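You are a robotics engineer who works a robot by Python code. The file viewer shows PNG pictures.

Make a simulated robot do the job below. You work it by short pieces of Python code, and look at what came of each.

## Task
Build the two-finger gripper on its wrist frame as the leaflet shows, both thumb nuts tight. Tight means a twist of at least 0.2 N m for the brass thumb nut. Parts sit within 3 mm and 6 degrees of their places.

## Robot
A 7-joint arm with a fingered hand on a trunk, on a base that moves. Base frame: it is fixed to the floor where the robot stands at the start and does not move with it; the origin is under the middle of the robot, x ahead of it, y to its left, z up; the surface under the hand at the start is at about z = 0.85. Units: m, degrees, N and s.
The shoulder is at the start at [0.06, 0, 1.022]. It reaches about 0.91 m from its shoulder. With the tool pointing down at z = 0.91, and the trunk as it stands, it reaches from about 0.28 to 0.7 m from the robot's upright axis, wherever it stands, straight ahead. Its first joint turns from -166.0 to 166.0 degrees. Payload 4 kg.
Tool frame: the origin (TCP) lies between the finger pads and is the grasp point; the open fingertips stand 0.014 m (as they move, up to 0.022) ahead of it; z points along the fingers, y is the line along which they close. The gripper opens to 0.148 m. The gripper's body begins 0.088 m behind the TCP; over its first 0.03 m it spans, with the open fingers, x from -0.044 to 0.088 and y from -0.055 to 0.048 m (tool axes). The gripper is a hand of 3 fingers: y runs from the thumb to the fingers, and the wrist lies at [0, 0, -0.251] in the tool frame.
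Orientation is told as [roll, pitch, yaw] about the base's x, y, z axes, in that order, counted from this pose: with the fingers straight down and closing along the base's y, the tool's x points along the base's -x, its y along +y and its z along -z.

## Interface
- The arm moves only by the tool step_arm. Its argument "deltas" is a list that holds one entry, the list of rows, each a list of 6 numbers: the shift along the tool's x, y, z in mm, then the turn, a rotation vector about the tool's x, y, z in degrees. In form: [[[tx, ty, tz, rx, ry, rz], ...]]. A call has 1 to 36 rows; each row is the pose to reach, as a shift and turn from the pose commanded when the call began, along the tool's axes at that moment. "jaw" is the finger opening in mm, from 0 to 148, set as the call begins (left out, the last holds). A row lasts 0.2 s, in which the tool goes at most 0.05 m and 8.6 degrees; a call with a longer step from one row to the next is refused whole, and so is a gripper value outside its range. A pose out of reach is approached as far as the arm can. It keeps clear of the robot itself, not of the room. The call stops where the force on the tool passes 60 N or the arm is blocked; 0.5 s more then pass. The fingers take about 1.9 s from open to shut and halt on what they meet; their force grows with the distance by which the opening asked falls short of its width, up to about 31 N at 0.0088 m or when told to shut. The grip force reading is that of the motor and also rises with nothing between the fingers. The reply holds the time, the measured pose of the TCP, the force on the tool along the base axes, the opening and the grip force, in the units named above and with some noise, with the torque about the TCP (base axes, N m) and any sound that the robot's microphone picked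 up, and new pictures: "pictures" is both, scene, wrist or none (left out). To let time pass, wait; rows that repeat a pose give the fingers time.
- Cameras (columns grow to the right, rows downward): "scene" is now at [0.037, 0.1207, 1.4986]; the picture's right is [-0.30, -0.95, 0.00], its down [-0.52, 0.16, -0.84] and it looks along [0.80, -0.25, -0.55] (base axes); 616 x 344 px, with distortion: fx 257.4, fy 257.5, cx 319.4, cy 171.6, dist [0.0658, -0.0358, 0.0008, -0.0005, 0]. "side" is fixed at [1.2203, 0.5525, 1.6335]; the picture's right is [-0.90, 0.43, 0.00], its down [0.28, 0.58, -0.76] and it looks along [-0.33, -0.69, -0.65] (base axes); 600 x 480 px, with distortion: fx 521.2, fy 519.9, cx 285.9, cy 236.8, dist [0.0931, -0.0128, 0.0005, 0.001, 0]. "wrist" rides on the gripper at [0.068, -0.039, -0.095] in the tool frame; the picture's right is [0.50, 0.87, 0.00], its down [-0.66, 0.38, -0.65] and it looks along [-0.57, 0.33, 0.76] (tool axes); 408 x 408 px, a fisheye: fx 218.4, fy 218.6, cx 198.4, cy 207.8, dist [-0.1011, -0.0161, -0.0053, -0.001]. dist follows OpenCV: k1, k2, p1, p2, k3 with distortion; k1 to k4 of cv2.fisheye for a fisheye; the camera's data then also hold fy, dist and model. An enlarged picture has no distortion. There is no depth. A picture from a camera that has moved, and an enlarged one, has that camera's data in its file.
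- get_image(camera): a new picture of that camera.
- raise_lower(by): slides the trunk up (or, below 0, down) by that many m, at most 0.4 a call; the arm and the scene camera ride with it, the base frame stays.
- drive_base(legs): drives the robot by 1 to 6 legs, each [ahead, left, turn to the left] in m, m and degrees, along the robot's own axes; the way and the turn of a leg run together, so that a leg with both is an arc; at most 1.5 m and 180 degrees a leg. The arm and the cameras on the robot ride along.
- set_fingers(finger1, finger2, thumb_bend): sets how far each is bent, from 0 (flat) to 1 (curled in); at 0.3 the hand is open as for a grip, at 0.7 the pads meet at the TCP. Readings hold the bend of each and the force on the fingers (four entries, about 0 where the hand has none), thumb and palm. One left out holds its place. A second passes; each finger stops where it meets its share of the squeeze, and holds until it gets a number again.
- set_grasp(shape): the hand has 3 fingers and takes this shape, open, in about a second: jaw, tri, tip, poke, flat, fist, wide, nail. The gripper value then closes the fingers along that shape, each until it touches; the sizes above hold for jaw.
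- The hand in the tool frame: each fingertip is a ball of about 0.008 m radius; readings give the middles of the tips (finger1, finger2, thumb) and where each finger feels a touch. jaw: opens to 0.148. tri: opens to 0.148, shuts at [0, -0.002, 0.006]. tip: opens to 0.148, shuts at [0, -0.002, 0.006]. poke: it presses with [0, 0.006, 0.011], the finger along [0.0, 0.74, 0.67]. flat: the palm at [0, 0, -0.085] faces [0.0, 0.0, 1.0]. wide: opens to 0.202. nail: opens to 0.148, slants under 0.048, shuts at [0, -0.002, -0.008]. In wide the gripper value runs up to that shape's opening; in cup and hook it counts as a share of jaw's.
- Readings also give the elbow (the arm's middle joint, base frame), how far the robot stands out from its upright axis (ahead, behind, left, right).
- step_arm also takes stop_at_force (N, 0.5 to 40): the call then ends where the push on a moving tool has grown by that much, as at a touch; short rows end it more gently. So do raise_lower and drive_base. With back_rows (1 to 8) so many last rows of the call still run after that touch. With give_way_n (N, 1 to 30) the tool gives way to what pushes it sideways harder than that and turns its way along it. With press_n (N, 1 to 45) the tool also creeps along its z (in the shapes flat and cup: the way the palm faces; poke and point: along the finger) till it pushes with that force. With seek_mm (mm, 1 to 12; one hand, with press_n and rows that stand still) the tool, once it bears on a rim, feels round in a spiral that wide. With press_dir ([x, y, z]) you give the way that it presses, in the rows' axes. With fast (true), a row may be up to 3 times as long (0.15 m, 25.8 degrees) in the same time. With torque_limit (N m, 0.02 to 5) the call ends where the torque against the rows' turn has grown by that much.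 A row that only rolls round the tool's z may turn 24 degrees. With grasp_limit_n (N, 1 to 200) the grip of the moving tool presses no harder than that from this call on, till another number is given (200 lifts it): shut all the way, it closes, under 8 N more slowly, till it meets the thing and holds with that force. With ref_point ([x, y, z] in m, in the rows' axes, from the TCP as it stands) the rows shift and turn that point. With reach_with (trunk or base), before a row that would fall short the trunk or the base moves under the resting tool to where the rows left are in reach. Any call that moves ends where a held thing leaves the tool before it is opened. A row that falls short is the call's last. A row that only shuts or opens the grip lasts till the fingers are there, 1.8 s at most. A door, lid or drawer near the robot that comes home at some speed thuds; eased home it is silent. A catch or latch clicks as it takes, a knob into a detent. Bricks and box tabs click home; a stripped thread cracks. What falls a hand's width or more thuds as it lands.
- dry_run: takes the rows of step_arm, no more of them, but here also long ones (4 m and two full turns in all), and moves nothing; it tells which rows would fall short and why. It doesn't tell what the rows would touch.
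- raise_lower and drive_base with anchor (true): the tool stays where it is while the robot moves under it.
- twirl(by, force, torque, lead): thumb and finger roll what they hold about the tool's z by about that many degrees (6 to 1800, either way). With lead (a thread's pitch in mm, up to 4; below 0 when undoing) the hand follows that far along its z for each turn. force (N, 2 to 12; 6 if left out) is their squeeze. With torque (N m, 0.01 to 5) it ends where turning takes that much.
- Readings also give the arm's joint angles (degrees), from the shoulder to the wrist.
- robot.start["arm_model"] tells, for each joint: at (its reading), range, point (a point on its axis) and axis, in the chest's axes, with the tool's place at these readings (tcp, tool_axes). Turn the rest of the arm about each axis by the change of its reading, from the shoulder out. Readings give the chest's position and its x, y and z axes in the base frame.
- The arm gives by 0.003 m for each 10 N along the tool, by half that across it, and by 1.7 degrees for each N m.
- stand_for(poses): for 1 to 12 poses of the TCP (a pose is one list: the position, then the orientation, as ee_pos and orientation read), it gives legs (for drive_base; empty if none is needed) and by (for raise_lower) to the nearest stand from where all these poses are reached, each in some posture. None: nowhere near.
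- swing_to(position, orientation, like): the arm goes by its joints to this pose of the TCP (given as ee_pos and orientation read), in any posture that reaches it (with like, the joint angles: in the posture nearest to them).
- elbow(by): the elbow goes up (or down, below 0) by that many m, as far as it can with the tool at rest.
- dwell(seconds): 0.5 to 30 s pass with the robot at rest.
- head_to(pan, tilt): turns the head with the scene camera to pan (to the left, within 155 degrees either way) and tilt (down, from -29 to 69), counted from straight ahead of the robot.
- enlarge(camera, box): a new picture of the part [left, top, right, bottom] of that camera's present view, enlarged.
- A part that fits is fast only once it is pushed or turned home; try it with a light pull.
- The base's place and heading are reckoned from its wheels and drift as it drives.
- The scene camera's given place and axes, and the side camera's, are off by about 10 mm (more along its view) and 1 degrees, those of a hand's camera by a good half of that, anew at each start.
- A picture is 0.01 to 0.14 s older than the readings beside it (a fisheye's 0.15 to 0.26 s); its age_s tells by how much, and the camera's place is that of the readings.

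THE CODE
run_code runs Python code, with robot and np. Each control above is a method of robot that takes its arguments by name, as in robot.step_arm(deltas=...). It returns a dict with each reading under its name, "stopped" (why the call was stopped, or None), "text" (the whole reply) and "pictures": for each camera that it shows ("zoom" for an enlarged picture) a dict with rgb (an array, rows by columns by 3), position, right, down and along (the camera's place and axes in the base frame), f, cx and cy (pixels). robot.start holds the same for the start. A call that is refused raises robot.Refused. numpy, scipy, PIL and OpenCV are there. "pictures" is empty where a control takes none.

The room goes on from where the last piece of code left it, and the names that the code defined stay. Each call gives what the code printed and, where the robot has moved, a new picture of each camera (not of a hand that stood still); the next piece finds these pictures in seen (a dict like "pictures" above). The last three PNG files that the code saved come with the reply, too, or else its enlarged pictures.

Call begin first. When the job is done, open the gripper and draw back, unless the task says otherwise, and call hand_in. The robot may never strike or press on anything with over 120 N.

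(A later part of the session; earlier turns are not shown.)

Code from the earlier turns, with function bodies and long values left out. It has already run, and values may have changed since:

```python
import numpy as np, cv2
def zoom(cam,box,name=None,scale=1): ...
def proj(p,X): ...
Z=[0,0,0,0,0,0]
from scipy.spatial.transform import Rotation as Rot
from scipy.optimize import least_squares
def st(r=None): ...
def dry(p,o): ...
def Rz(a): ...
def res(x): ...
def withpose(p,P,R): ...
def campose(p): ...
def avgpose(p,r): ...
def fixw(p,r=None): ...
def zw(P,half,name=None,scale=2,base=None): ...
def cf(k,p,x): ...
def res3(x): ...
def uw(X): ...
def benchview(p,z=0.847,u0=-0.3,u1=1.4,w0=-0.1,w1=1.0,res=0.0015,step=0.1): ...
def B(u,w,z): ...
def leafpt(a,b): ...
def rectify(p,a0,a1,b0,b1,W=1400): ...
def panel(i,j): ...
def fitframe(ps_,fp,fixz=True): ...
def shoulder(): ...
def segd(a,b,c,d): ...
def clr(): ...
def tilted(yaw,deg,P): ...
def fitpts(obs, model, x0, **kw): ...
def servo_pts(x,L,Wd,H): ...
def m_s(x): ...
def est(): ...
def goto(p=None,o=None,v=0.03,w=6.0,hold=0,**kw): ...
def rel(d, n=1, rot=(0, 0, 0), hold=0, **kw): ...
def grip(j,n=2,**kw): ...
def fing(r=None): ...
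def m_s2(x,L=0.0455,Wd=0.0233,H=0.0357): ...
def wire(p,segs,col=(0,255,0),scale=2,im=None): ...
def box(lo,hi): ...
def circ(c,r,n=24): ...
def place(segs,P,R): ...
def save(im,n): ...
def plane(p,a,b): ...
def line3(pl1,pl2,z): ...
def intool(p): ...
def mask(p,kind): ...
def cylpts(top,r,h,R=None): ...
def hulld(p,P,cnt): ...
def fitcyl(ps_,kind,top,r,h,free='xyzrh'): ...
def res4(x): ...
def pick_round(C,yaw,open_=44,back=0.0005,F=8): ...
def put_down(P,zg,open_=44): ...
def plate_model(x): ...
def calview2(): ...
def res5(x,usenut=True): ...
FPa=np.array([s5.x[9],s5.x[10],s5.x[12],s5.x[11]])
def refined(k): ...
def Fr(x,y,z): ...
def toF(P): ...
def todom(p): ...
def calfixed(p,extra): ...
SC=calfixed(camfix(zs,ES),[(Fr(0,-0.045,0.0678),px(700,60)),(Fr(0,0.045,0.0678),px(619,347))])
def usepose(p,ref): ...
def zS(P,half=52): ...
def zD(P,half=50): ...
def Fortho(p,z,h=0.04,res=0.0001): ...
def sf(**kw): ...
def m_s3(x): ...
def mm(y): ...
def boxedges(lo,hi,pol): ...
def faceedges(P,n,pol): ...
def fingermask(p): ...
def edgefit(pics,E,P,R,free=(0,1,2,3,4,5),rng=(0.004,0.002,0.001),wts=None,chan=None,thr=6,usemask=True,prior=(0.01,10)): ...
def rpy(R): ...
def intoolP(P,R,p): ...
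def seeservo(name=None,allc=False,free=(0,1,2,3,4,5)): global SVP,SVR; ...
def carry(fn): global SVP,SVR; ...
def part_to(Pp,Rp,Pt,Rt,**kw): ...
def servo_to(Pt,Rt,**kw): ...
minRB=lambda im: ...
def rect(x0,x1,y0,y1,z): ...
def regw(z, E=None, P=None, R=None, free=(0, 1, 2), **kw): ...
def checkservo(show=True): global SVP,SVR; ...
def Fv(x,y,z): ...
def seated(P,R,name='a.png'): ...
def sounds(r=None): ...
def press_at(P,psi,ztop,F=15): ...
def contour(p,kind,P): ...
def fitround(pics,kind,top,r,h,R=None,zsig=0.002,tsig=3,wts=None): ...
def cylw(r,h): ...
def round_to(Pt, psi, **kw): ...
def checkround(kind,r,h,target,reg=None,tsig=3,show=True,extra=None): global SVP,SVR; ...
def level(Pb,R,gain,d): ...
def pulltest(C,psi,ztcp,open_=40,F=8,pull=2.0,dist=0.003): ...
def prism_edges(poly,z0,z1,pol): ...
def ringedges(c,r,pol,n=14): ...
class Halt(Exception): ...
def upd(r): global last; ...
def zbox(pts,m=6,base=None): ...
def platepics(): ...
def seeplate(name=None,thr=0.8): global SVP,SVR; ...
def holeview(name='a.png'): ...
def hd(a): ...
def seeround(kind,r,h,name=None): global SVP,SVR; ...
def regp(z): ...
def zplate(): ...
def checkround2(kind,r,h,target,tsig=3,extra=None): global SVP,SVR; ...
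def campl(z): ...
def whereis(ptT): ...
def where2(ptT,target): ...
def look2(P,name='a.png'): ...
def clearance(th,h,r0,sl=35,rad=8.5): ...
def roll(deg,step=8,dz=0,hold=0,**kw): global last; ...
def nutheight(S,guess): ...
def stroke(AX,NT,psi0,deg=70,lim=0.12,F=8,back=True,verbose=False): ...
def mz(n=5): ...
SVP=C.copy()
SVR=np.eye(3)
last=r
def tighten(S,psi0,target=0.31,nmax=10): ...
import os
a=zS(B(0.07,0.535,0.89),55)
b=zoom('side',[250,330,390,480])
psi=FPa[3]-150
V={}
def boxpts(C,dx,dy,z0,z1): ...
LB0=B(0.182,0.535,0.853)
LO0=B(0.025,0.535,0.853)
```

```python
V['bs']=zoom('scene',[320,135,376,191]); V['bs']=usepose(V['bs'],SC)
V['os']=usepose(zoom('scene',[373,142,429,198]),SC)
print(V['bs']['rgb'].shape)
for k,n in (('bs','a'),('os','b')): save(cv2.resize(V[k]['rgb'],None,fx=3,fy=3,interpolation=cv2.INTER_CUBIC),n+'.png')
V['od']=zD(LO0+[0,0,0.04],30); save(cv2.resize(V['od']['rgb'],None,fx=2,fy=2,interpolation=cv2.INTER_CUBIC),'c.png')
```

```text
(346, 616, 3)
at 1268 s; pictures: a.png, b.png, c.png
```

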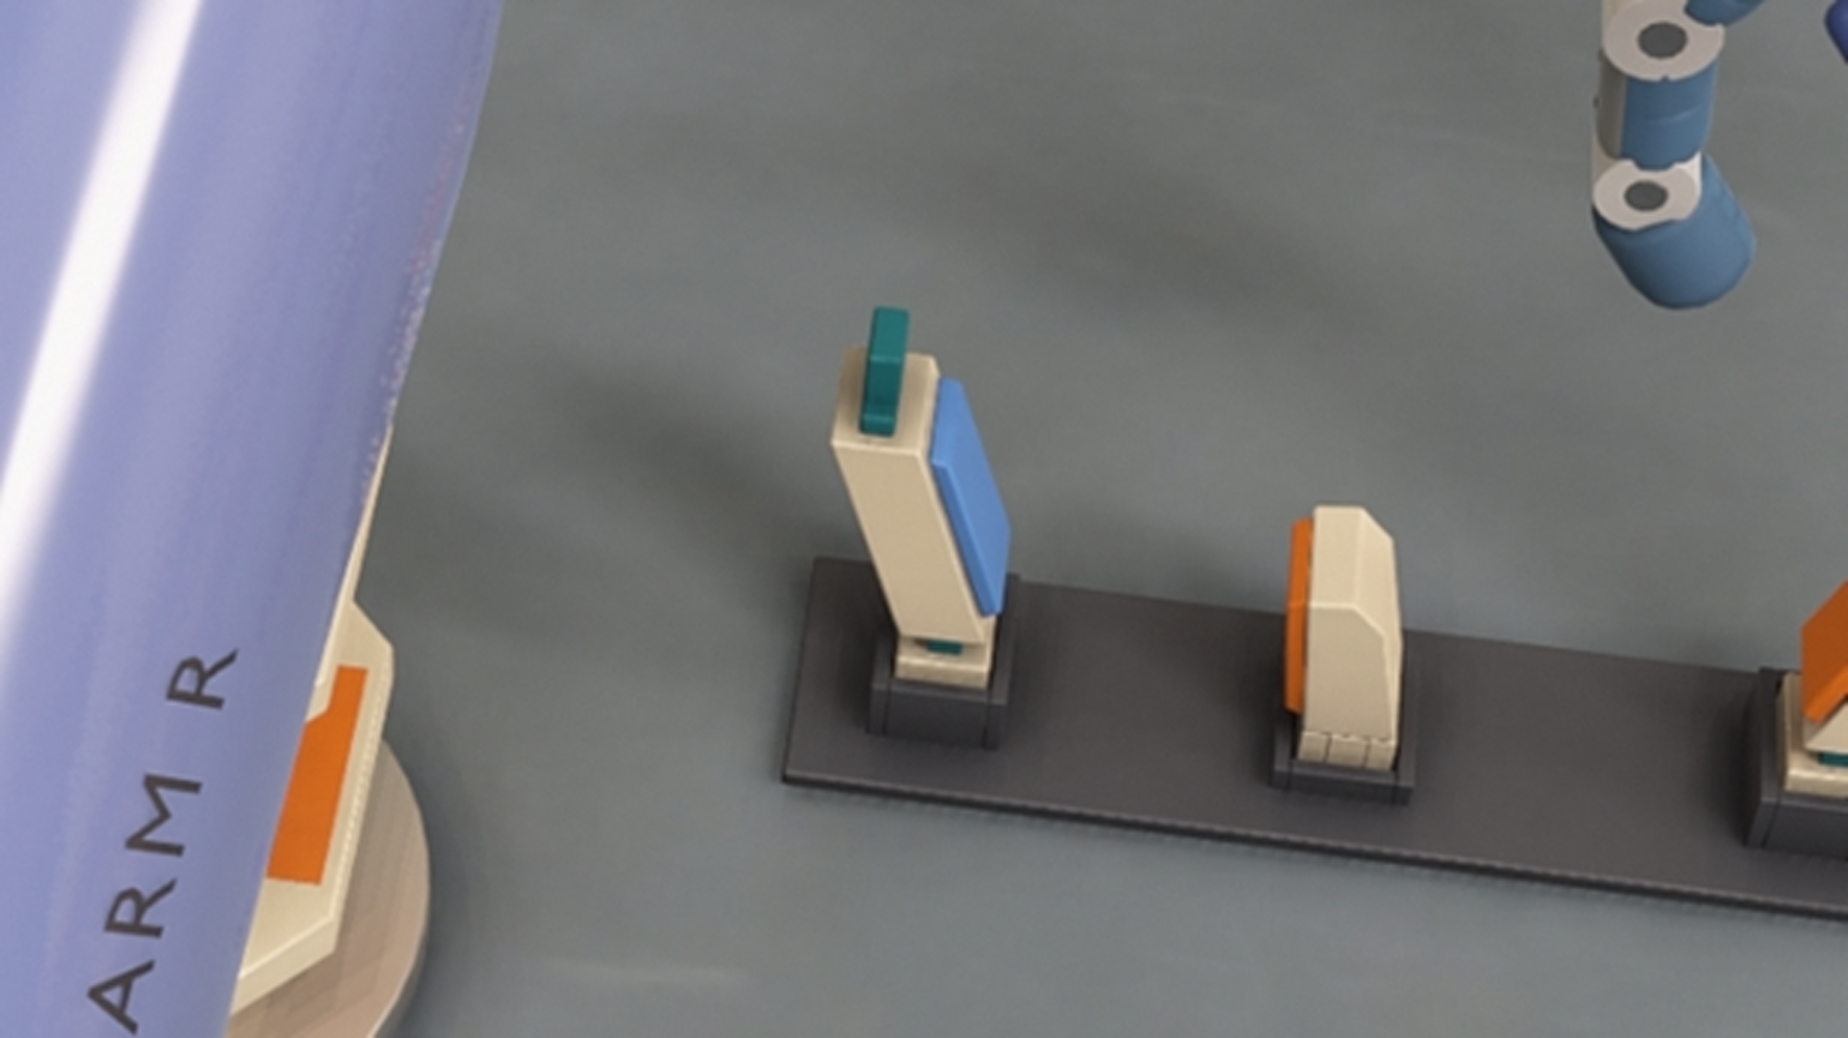

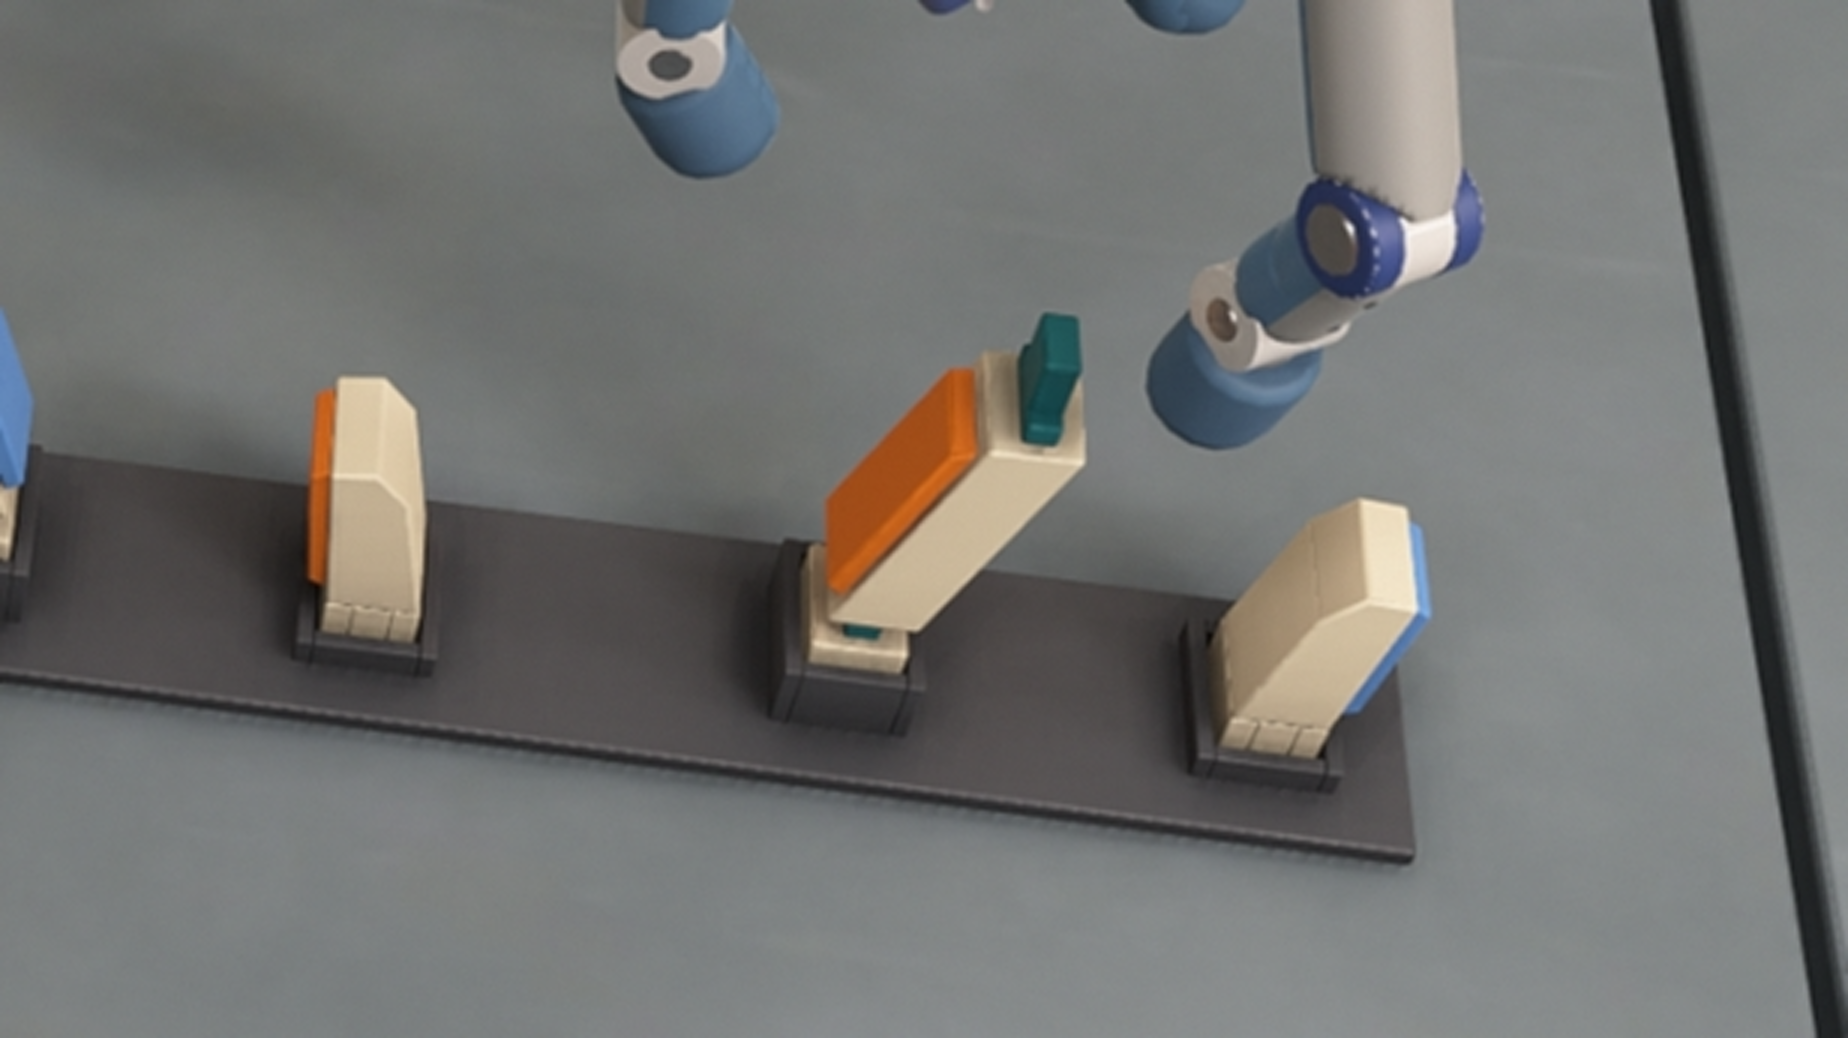

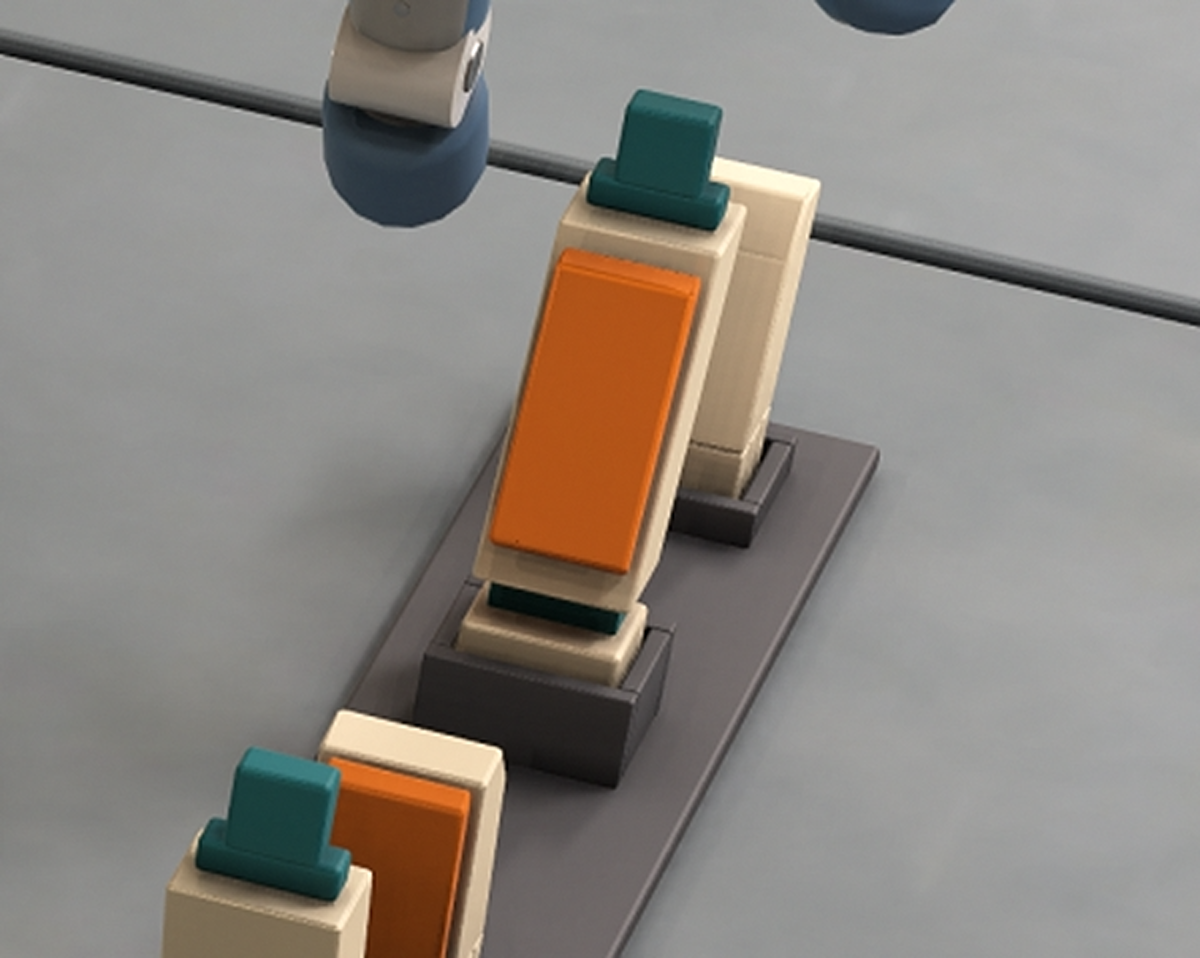

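```python
OB={'os':(3,'o',{'bt--':(986,455),'bt+-':(1084,464),'bt-+':(984,352),'bb--':(829,622),'bb+-':(918,631),'ft--':(814,643),'ft+-':(909,652),'ft-+':(809,546),'tt-+':(1044,313),'tt++':(1080,316),'tt--':(1043,368),'tt+-':(1080,373)}),
'o2':(2.5,'o',{'bt--':(421,582),'bt+-':(273,672),'bt-+':(564,806),'ft--':(605,299),'ft-+':(711,499),'bb--':(594,329),'tt--':(386,756),'tt+-':(328,791),'tt++':(417,909),'tt-+':(472,875)}),
'od':(2,'o',{'bt-+':(558,221),'bt--':(722,252),'bt+-':(746,206),'bb-+':(473,577),'bb--':(630,612),'ft-+':(461,622),'ft--':(621,657),'ft+-':(648,606),'tt++':(637,89),'tt+-':(723,104),'tt--':(714,122),'tt-+':(627,106)}),
'bs':(3,'b',{'bt++':(832,441),'bt-+':(919,451),'bt--':(935,356),'bt+-':(846,347),'bb++':(898,634),'bb-+':(984,642),'ft++':(895,654),'ft-+':(990,664),'tt+-':(875,307),'tt--':(909,310),'tt++':(868,359),'tt-+':(902,362)}),
'b1':(2.5,'b',{'bt-+':(393,621),'bt++':(532,537),'bt--':(424,814),'bb-+':(167,668),'ft-+':(150,668),'ft--':(188,804),'tt-+':(514,653),'tt++':(572,620),'tt+-':(581,738),'tt--':(526,771)})}
names=['fx','fy','fz','bx','by','b0','c0','b1','c1','tx','ty','t1','ct']
s0=np.array([8,11,18,7,11,23,0,64,12,2.7,6,77,12.])
def lpt(k,s):
    d=dict(zip(names,s)); sx=1 if k[2]=='+' else -1; sy=1 if k[3]=='+' else -1
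    return 0.001*np.array({'ft':[sx*d['fx'],sy*d['fy'],d['fz']],'bb':[d['c0']+sx*d['bx'],sy*d['by'],d['b0']],'bt':[d['c1']+sx*d['bx'],sy*d['by'],d['b1']],'tt':[d['ct']+sx*d['tx'],sy*d['ty'],d['t1']]}[k[:2]])
def lpose(w,x):
    P=(LO0 if w=='o' else LB0)+[x[0]*0.001,x[1]*0.001,0.0005]; R=Rz(38.3+(180 if w=='o' else 0)+x[2])@Rot.from_rotvec([x[3],x[4],0],degrees=True).as_matrix(); return P,R
def rs(x):
    s=x[:13]; out=[]
    for j,(v,(sc,w,ob)) in enumerate(OB.items()):
        P,R=lpose(w,x[13:18] if w=='o' else x[18:23]); off=x[23+3*j:26+3*j]*0.001; p=V[v]
        mm=np.linalg.norm(p['position']-P)/p['f']*1000
        for k,uv in ob.items(): out+=list((proj(p,P+R@lpt(k,s)+off)[0]-((np.array(uv)+0.5)/sc-0.5))*mm/0.2)
        out+=list(off*1000/(0.7 if v in ('o2','b1') else 1.0))
    out+=list(x[[16,17,21,22]]/0.7)
    return np.array(out)
s=least_squares(rs,np.r_[s0,np.zeros(25)],loss='soft_l1'); print(np.std(s.fun))
print(dict(zip(names,s.x[:13].round(2)))); print(s.x[13:18],s.x[18:23]); print(s.x[23:].reshape(-1,3).round(2))
LOP,LOR=lpose('o',s.x[13:18]); LBP,LBR=lpose('b',s.x[18:23]); print(uw(LOP),uw(LBP)); LS=s.x[:13].copy(); LOFF=s.x[23:].reshape(-1,3)*0.001
```

```text
1.1568303505436441
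{'fx': np.float64(7.94), 'fy': np.float64(10.68), 'fz': np.float64(18.91), 'bx': np.float64(7.21), 'by': np.float64(10.72), 'b0': np.float64(25.35), 'c0': np.float64(0.57), 'b1': np.float64(72.58), 'c1': np.float64(15.07), 'tx': np.float64(2.69), 'ty': np.float64(5.73), 't1': np.float64(88.47), 'ct': np.float64(15.24)}
[3.6536 0.4061 0.2268 0.056  0.2264] [-0.3608 -5.4319 -0.6252 -0.0062  0.1879]
[[ 0.41 -0.53  0.41]
 [-0.02 -0.11 -0.08]
 [-0.37  0.88  0.8 ]
 [ 0.79 -0.87 -0.19]
 [-0.32  0.35 -0.37]]
[0.0281 0.5369 0.8535] [0.1784 0.539  0.8535]
at 1268 s; pictures: none, as the robot has not moved
```

```python
PO={'od':(2,2,{'t+':(560,266),'t-':(691,297),'b+':(491,541),'b-':(626,574)}),'o2':(2.5,1,{'t-':(494,551),'t+':(606,745),'b-':(622,353),'b+':(713,526)}),'os':(3,0,{'t+':(950,371),'b-':(827,585),'b+':(826,500)})}
def rs(x):
    out=[]
    for v,(sc,j,ob) in PO.items():
        p=V[v]; mm=np.linalg.norm(p['position']-LOP)/p['f']*1000
        for k,uv in ob.items():
            X=np.array([x[0] if k[0]=='b' else x[2],x[4]*(1 if k[1]=='+' else -1),x[1] if k[0]=='b' else x[3]])*0.001
            out+=list((proj(p,LOP+LOR@X+LOFF[j])[0]-((np.array(uv)+0.5)/sc-0.5))*mm)
    return out
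s=least_squares(rs,[-8,30,4,69,9]); print(s.x,np.std(s.fun)); pd_=s.x
def xzprism(poly,hy,pol=0,sil=False):
    # prism along y from a polygon in x,z (mm)
    poly=np.array(poly,float)*0.001; hy*=0.001; n=len(poly); c=np.array([poly[:,0].mean(),0,poly[:,1].mean()]); N=[]; E=[]
    for k in range(n):
        d=poly[(k+1)%n]-poly[k]; nn=np.array([d[1],0,-d[0]]); nn/=np.linalg.norm(nn)
        if nn@(np.array([poly[k][0],0,poly[k][1]])-c)<0: nn=-nn
        N.append(nn)
    for k in range(n):
        a,b=poly[k],poly[(k+1)%n]
        for sy in (-1,1): E.append(dict(a=np.array([a[0],sy*hy,a[1]]),b=np.array([b[0],sy*hy,b[1]]),n=[N[k],np.array([0,sy,0.])],c=c,pol=pol,sil=sil))
        E.append(dict(a=np.array([a[0],-hy,a[1]]),b=np.array([a[0],hy,a[1]]),n=[N[k],N[k-1]],c=c,pol=pol,sil=sil))
    return E
def rectp(c,hx,z0,z1): return [(c-hx,z0),(c+hx,z0),(c+hx,z1),(c-hx,z1)]
FOOT=xzprism(rectp(0,8,0,18.9),10.85,sil=True)
BODY=xzprism([(0.57-7.3,25.3),(0.57+7.3,25.3),(15.07+7.3,72.6),(15.07-7.3,72.6)],10.85,sil=True)
nrm=np.array([47.2,-14.5]); nrm/=np.linalg.norm(nrm)
PAD=xzprism([(pd_[0],pd_[1]),(pd_[0]+3*nrm[0],pd_[1]+3*nrm[1]),(pd_[2]+3*nrm[0],pd_[3]+3*nrm[1]),(pd_[2],pd_[3])],pd_[4],sil=True)
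TEN=xzprism(rectp(15.2,2.8,77.5,88.5),5.85,sil=True); SHO=xzprism(rectp(15.2,2.8,72.6,77.3),8.9,sil=True)
def W_(E): return [(e['a'],e['b']) for e in E]
LINKW=W_(FOOT+BODY+PAD+TEN+SHO)
ims=[]
for j,v in enumerate(OB):
    P,R=(LOP,LOR) if OB[v][1]=='o' else (LBP,LBR); sc=OB[v][0]
    im=wire(V[v],place(LINKW,P+LOFF[j],R),scale=sc); u,w=(proj(V[v],P+R@[0.008,0,0.05])[0]*sc).astype(int)
    im=cv2.copyMakeBorder(im,500,500,500,500,0); ims.append(im[w+100:w+900,u+200:u+800])
save(np.hstack([ims[0],ims[1],ims[2]]),'a.png'); save(np.hstack(ims[3:]),'b.png')
```

```text
[-8.6116 32.4966  2.9358 68.6165  9.0475] 0.25638872159500964
at 1268 s; pictures: a.png, b.png
```

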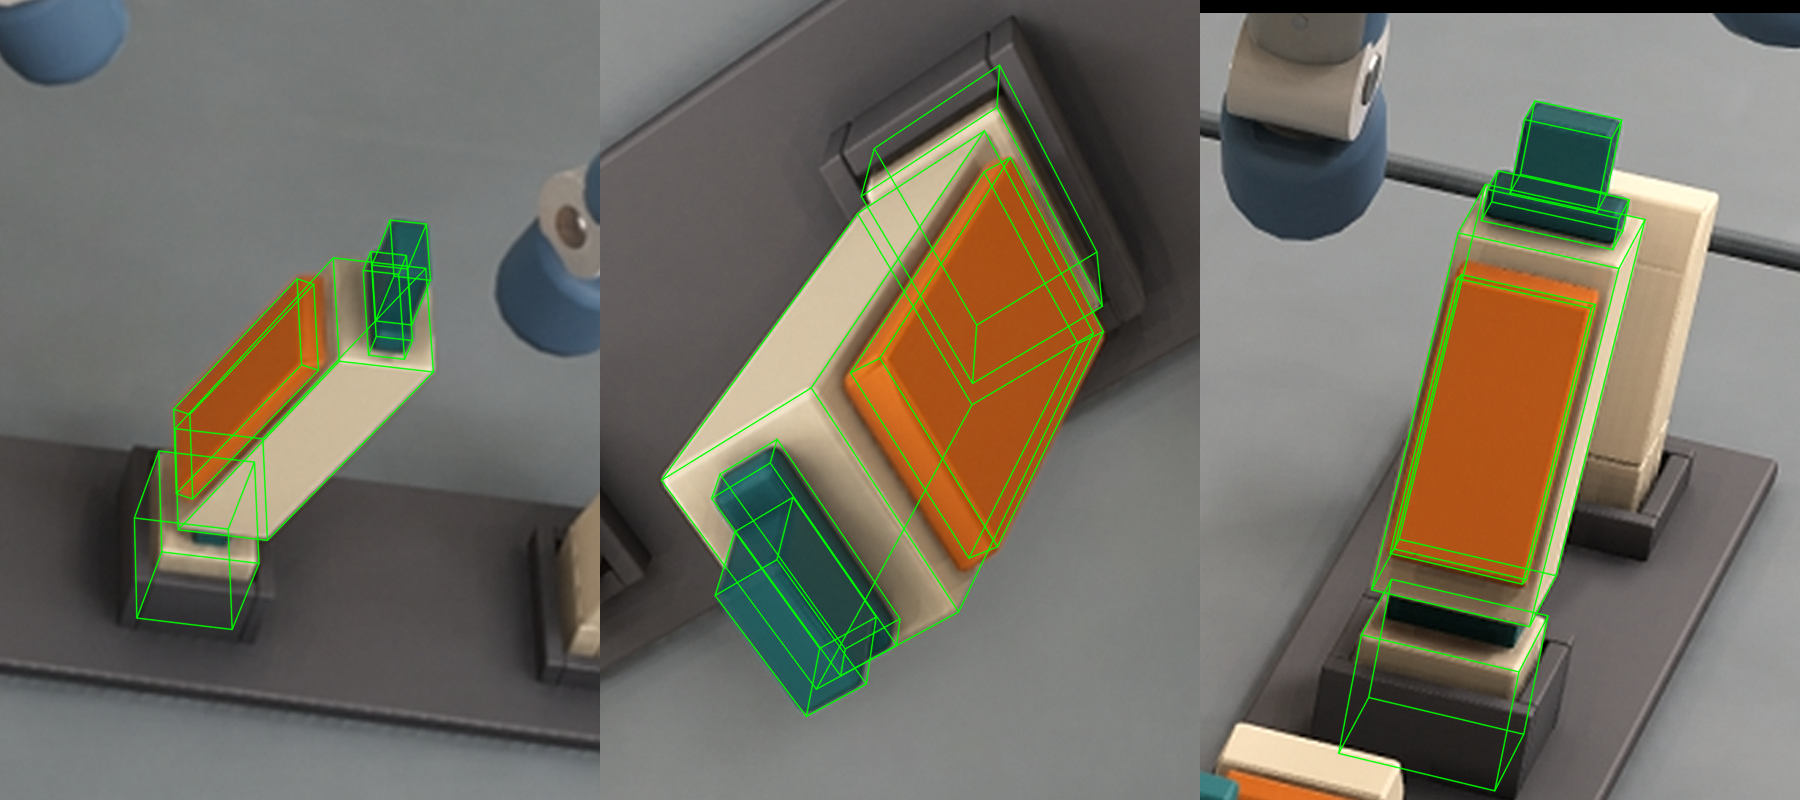

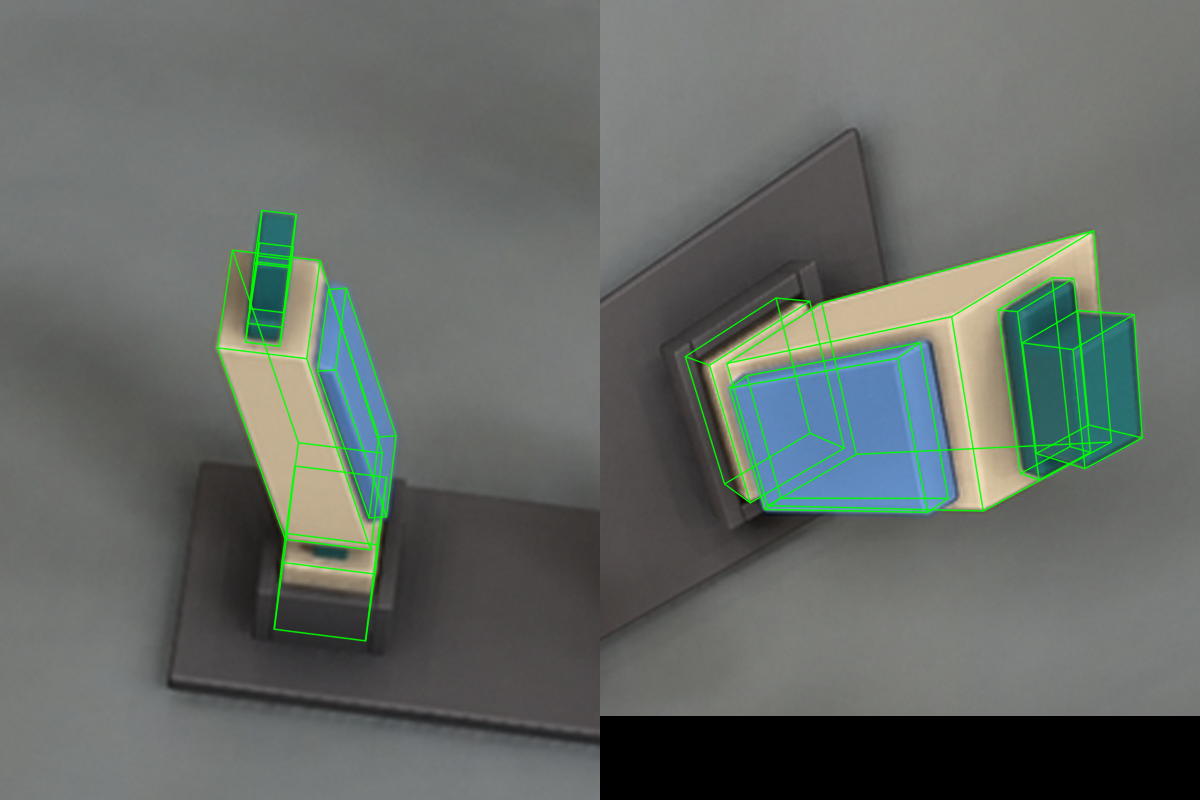

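```python
LINK_E=FOOT+BODY+TEN+SHO
LINK_RACK=BODY+TEN+SHO
def redch(im): return im[...,0]
def zlink(P,R,W=None,m=5):
    pts=np.array([a for a,b in place(W or LINKW,P,R)]); return zbox(pts,m=m)
def pinchT(P,R,pl,psi,off=0.0098):
    # TCP for a thumb + finger2 pinch of the local point pl
    return P+R@np.array(pl)+off*hd(psi+150)+[0,0,0.006]
rel([0,0,0.03],3)
psi=38.0-150
T=pinchT(LBP,LBR,[0.0057,0,0.042],psi)
goto([T[0],T[1],0.995],[0,0,psi],jaw=46); goto([T[0],T[1],0.965],[0,0,psi],v=0.012,stop_at_force=2); upd(robot.dwell(seconds=0.5)); st(); fing()
z=zlink(LBP,LBR); P,R,i=edgefit([z],LINK_RACK,LBP,LBR,free=(0,1,5),chan=redch,thr=10); print((P-LBP)*1000,rpy(R),i)
save(wire(z,place(LINKW,P,R)),'a.png')
```

```text
t 1273.2 pos [0.4888, -0.3022, 0.9653] ori [-0.3, 0.0, -111.7] F [0.1, -0.7, -0.3] M [-0.02, 0.02, 0.01] w 0.0458 gf 0.0 q [65.6, 31.3, -49.4, 99.5, 26.4, 61.8, -63.7]
w 0.0458 gf 0.0 ff [0.0, 0.0, 0.1, 0.1, 0.0, 0.1] tips [[27.3, 16.7, 5.3], [-27.1, 14.9, 5.9], [0.1, -31.0, 7.2]] bend [0.58, 0.58, 0.58] ['mean force: [0.05, -0.3, 0.01]']
[-0.8442  1.4627  0.    ] [-0.0062  0.1879 37.5154] {'n': [101], 'med': 0.131, 'inl': 0.64}
at 1273 s; pictures: scene, wrist, side, a.png
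```

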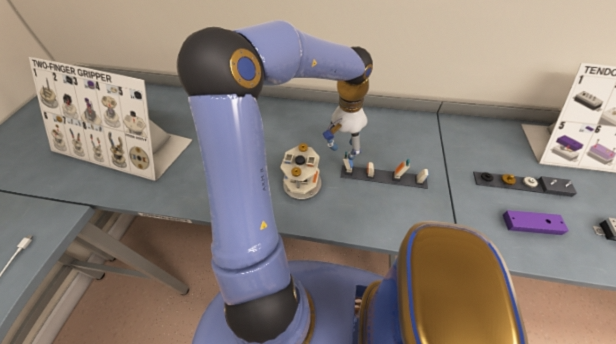

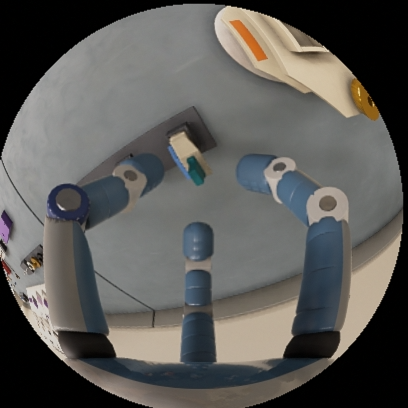

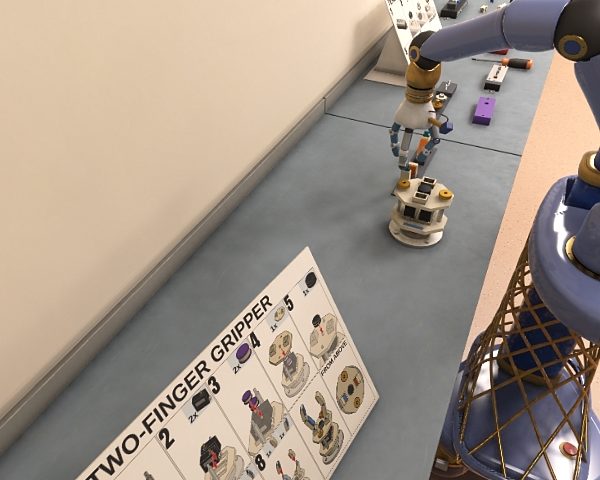

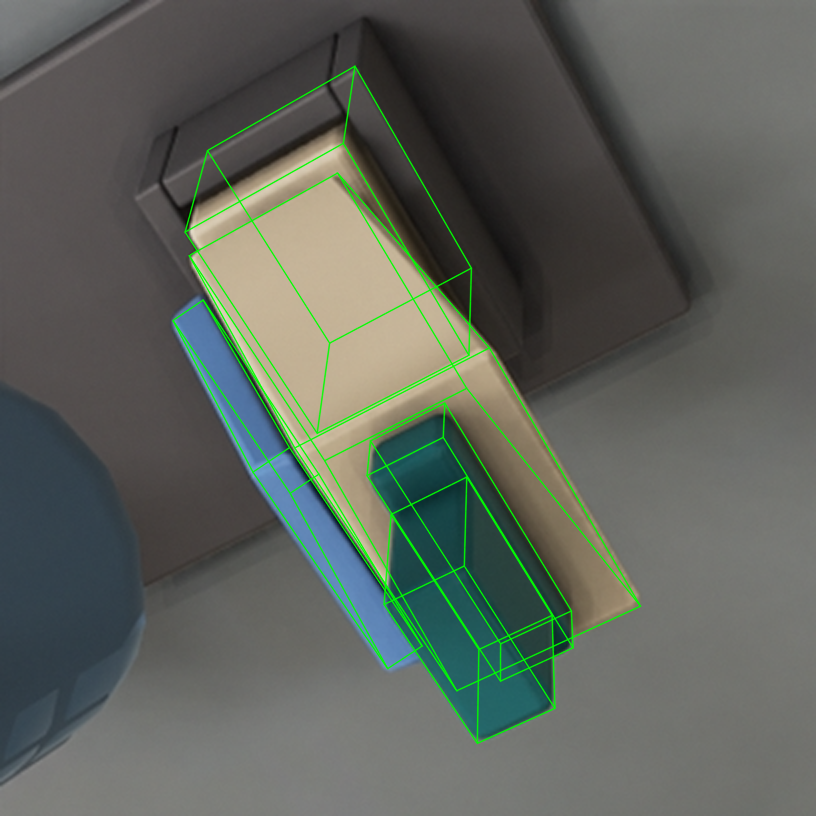

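```python
LBP,LBR=P,R; psi=rpy(LBR)[2]-150
T=pinchT(LBP,LBR,[0.0057,0,0.042],psi)
goto([T[0],T[1],0.93],[0,0,psi],v=0.008,stop_at_force=1.5); fing()
if not last.get('stopped'):
    goto(T,[0,0,psi],v=0.008,stop_at_force=1.5); upd(robot.dwell(seconds=0.5)); st(); fing()
z=zlink(LBP,LBR); P,R,i=edgefit([z],LINK_RACK,LBP,LBR,free=(0,1,2,5),chan=redch,thr=10); print((P-LBP)*1000,rpy(R),i)
print('want tcp shift (frame axes)',Rz(-FPa[3])@(pinchT(P,R,[0.0057,0,0.042],psi)-z['tcp'])*1000)
save(wire(z,place(LINKW,P,R)),'a.png')
save(cv2.resize(zS(LBP+[0,0,0.05],40)['rgb'],None,fx=2,fy=2,interpolation=cv2.INTER_CUBIC),'b.png')
```

```text
w 0.0458 gf 0.0 ff [0.1, 0.0, 0.0, 0.0, 0.0, 0.0] tips [[27.3, 16.7, 5.3], [-27.1, 14.9, 5.9], [0.1, -31.0, 7.2]] bend [0.58, 0.58, 0.58] []
t 1277.0 pos [0.487, -0.3013, 0.9001] ori [0.2, 0.0, -112.7] F [0.6, -0.8, 0.1] M [-0.01, 0.0, -0.01] w 0.0458 gf 0.1 q [67.8, 36.7, -46.3, 104.3, 32.8, 53.1, -67.7]
w 0.0458 gf 0.1 ff [0.1, 0.1, 0.1, 0.0, 0.0, 0.0] tips [[27.3, 16.7, 5.3], [-27.1, 14.9, 5.9], [0.1, -31.0, 7.2]] bend [0.58, 0.58, 0.58] ['mean force: [-0.1, 0.24, 0.02]']
[1.1515 0.1217 0.2875] [-0.0062  0.1879 37.7989] {'n': [47], 'med': 0.029, 'inl': 0.75}
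want tcp shift (frame axes) [-0.5296  0.152   0.946 ]
at 1277 s; pictures: scene, wrist, side, a.png, b.png
```

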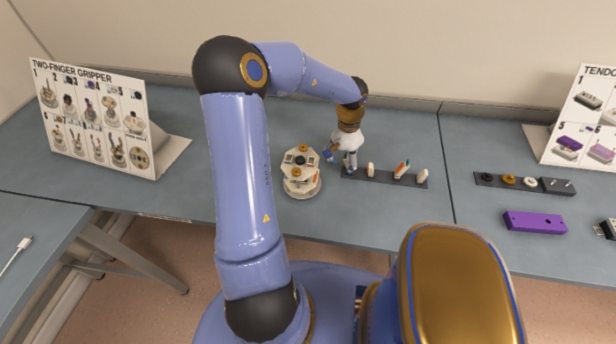

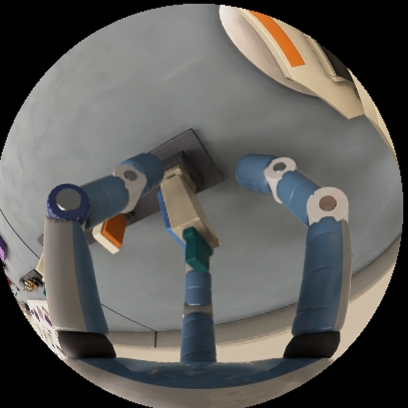

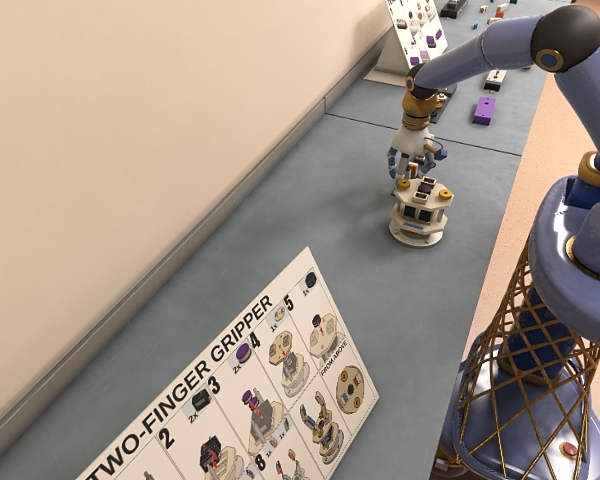

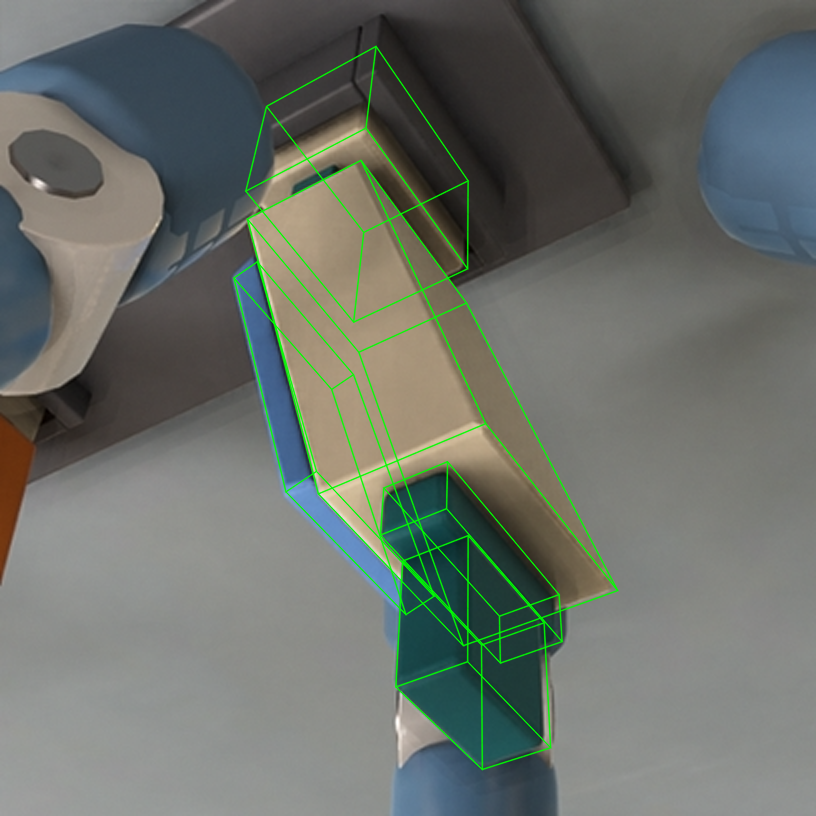

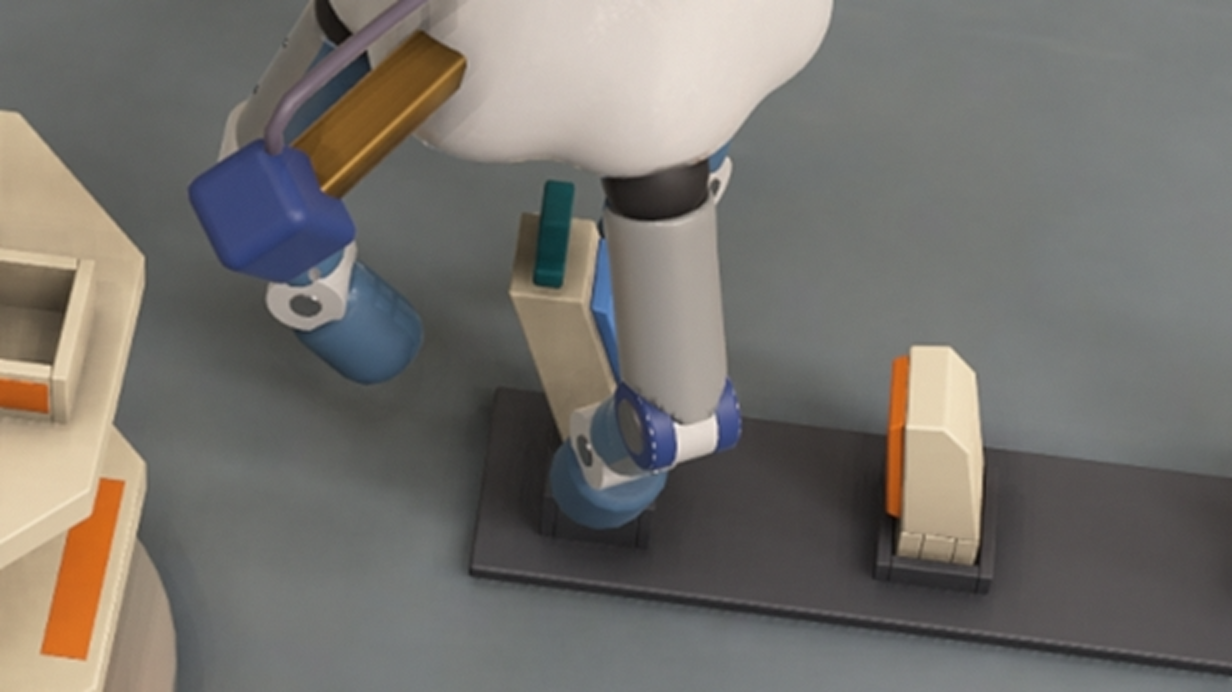

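```python
LBP,LBR=P,R
upd(robot.step_arm(deltas=[[Z]],grasp_limit_n=16))
sf(finger2=0.62,thumb_bend=0.62); fing()
sf(finger2=0.665,thumb_bend=0.665); fing(); upd(robot.dwell(seconds=1)); fing(); st()
def seelink(E=None,name=None,free=(0,1,2,3,4,5),extra=[],W=None,wts=None,prior=(0.004,5)):
    global SVP,SVR
    z=zlink(SVP,SVR,W); P,R,i=edgefit([z]+extra,E or LINK_E,SVP,SVR,free=free,chan=redch,thr=10,wts=wts,prior=prior,rng=(0.0025,0.0012,0.0007))
    print('part',P,'rpy',rpy(Rz(-FPa[3])@R).round(2),'in tool',(z['R'].T@(P-z['tcp'])*1000).round(2),i)
    if name: save(np.hstack([cv2.resize(wire(p,place(W or LINKW,P,R)),(int(816*p['rgb'].shape[1]/p['rgb'].shape[0]),816)) for p in [z]+extra]),name)
    SVP,SVR=P,R; return z
SVP,SVR=LBP.copy(),LBR.copy()
z=seelink(LINK_RACK,'a.png')
```

```text
w 0.0319 gf 0.0 ff [0.0, 0.0, 0.1, 0.0, 0.0, 0.0] tips [[27.3, 16.7, 5.3], [-19.8, 10.5, 5.7], [-0.5, -22.6, 6.6]] bend [0.58, 0.62, 0.62] ['mean force: [-0.03, 0.13, -0.04]']
w 0.0255 gf 9.2 ff [0.0, 9.0, 0.1, 0.0, 9.2, 0.0] tips [[27.3, 16.7, 5.3], [-17.5, 13.5, 8.0], [0.0, -15.0, 5.7]] bend [0.58, 0.62, 0.65] ['mean force: [-0.48, 0.34, 1.69]', 'touch: [-, [-0.0152, 0.0079, 0.0087], [-0.0029, -0.0104, 0.0063]]']
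w 0.0255 gf 8.9 ff [0.0, 9.2, 0.0, 0.0, 9.3, 0.0] tips [[27.3, 16.7, 5.3], [-17.5, 13.5, 8.0], [0.0, -15.0, 5.7]] bend [0.58, 0.62, 0.65] ['mean force: [-0.76, -0.46, 2.07]', 'touch: [-, [-0.0154, 0.0075, 0.0084], [-0.0032, -0.0105, 0.0052]]']
t 1280.5 pos [0.485, -0.3017, 0.9024] ori [0.2, -0.2, -112.6] F [0.8, 0.1, 2.3] M [-0.08, -0.04, 0.05] w 0.0255 gf 8.9 q [67.7, 36.6, -46.3, 104.4, 32.7, 53.0, -67.8]
part [ 0.4789 -0.3085  0.8721] rpy [-12.31   3.4   -3.22] in tool [-9.19 -4.05 30.47] {'n': [23], 'med': 0.086, 'inl': 0.83}
at 1280 s; pictures: scene, wrist, side, a.png
```

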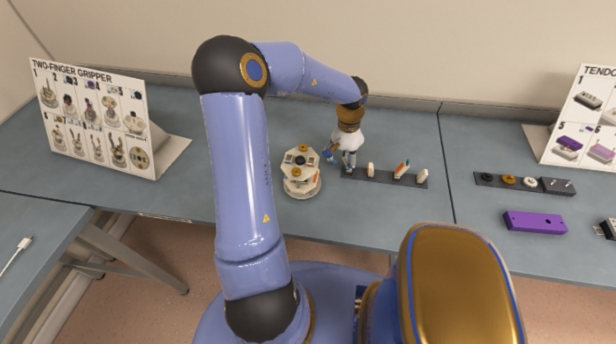

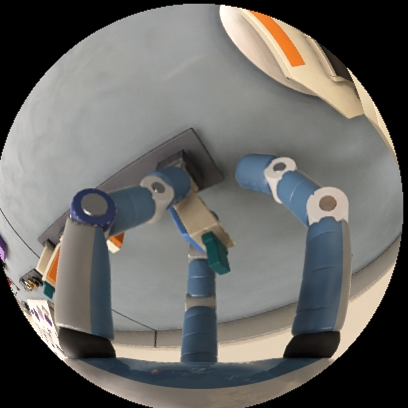

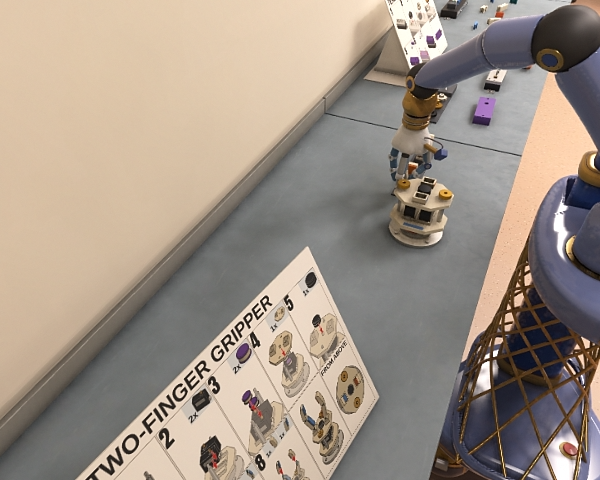

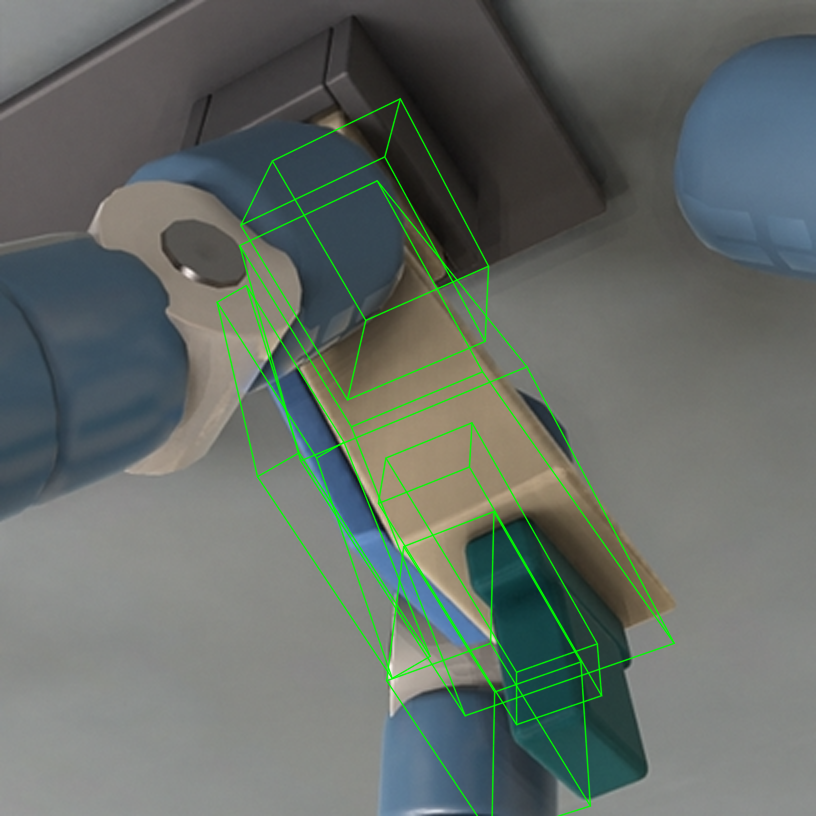

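```python
def posefrom(p,ob,P0,R0_,sc=2,fn=None,pri=(0.005,8)):
    fn=fn or (lambda k:lpt(k,LS))
    def T(x): return P0+x[:3]*0.001,Rot.from_rotvec(x[3:],degrees=True).as_matrix()@R0_
    def rs(x):
        P,R=T(x); return np.concatenate([proj(p,P+R@fn(k))[0]-((np.array(uv)+0.5)/sc-0.5) for k,uv in ob.items()]+[x/np.array([pri[0]*1000]*3+[pri[1]]*3)])
    s=least_squares(rs,np.zeros(6),loss='soft_l1'); print('res',np.std(s.fun).round(2)); return T(s.x)
P,R=posefrom(z,{'bt-+':(402,545),'bt++':(565,465),'bt+-':(676,605),'tt--':(590,798),'tt+-':(648,771),'ft++':(340,117),'ft+-':(447,277)},LBP,LBR)
print(Rz(-FPa[3])@(P-LBP)*1000,rpy(Rz(-FPa[3])@R))
SVP,SVR=P,R
a=zS(LBP+[0,0,0.05],40); a['position']=a['position']-LOFF[3]
save(wire(a,place(LINKW,P,R)),'b.png')
z=seelink(LINK_RACK,'a.png',prior=(0.002,2)); print(Rz(-FPa[3])@(SVP-LBP)*1000)
```

```text
res 3.33
[-2.1699  1.6189  2.5305] [6.2585 5.2211 0.1246]
part [ 0.4719 -0.3115  0.8547] rpy [ 7.44  4.46 -0.02] in tool [-14.57  -9.41  47.82] {'n': [57], 'med': 0.042, 'inl': 0.95}
[-2.2615  1.0263  0.9522]
at 1280 s; pictures: b.png, a.png
```

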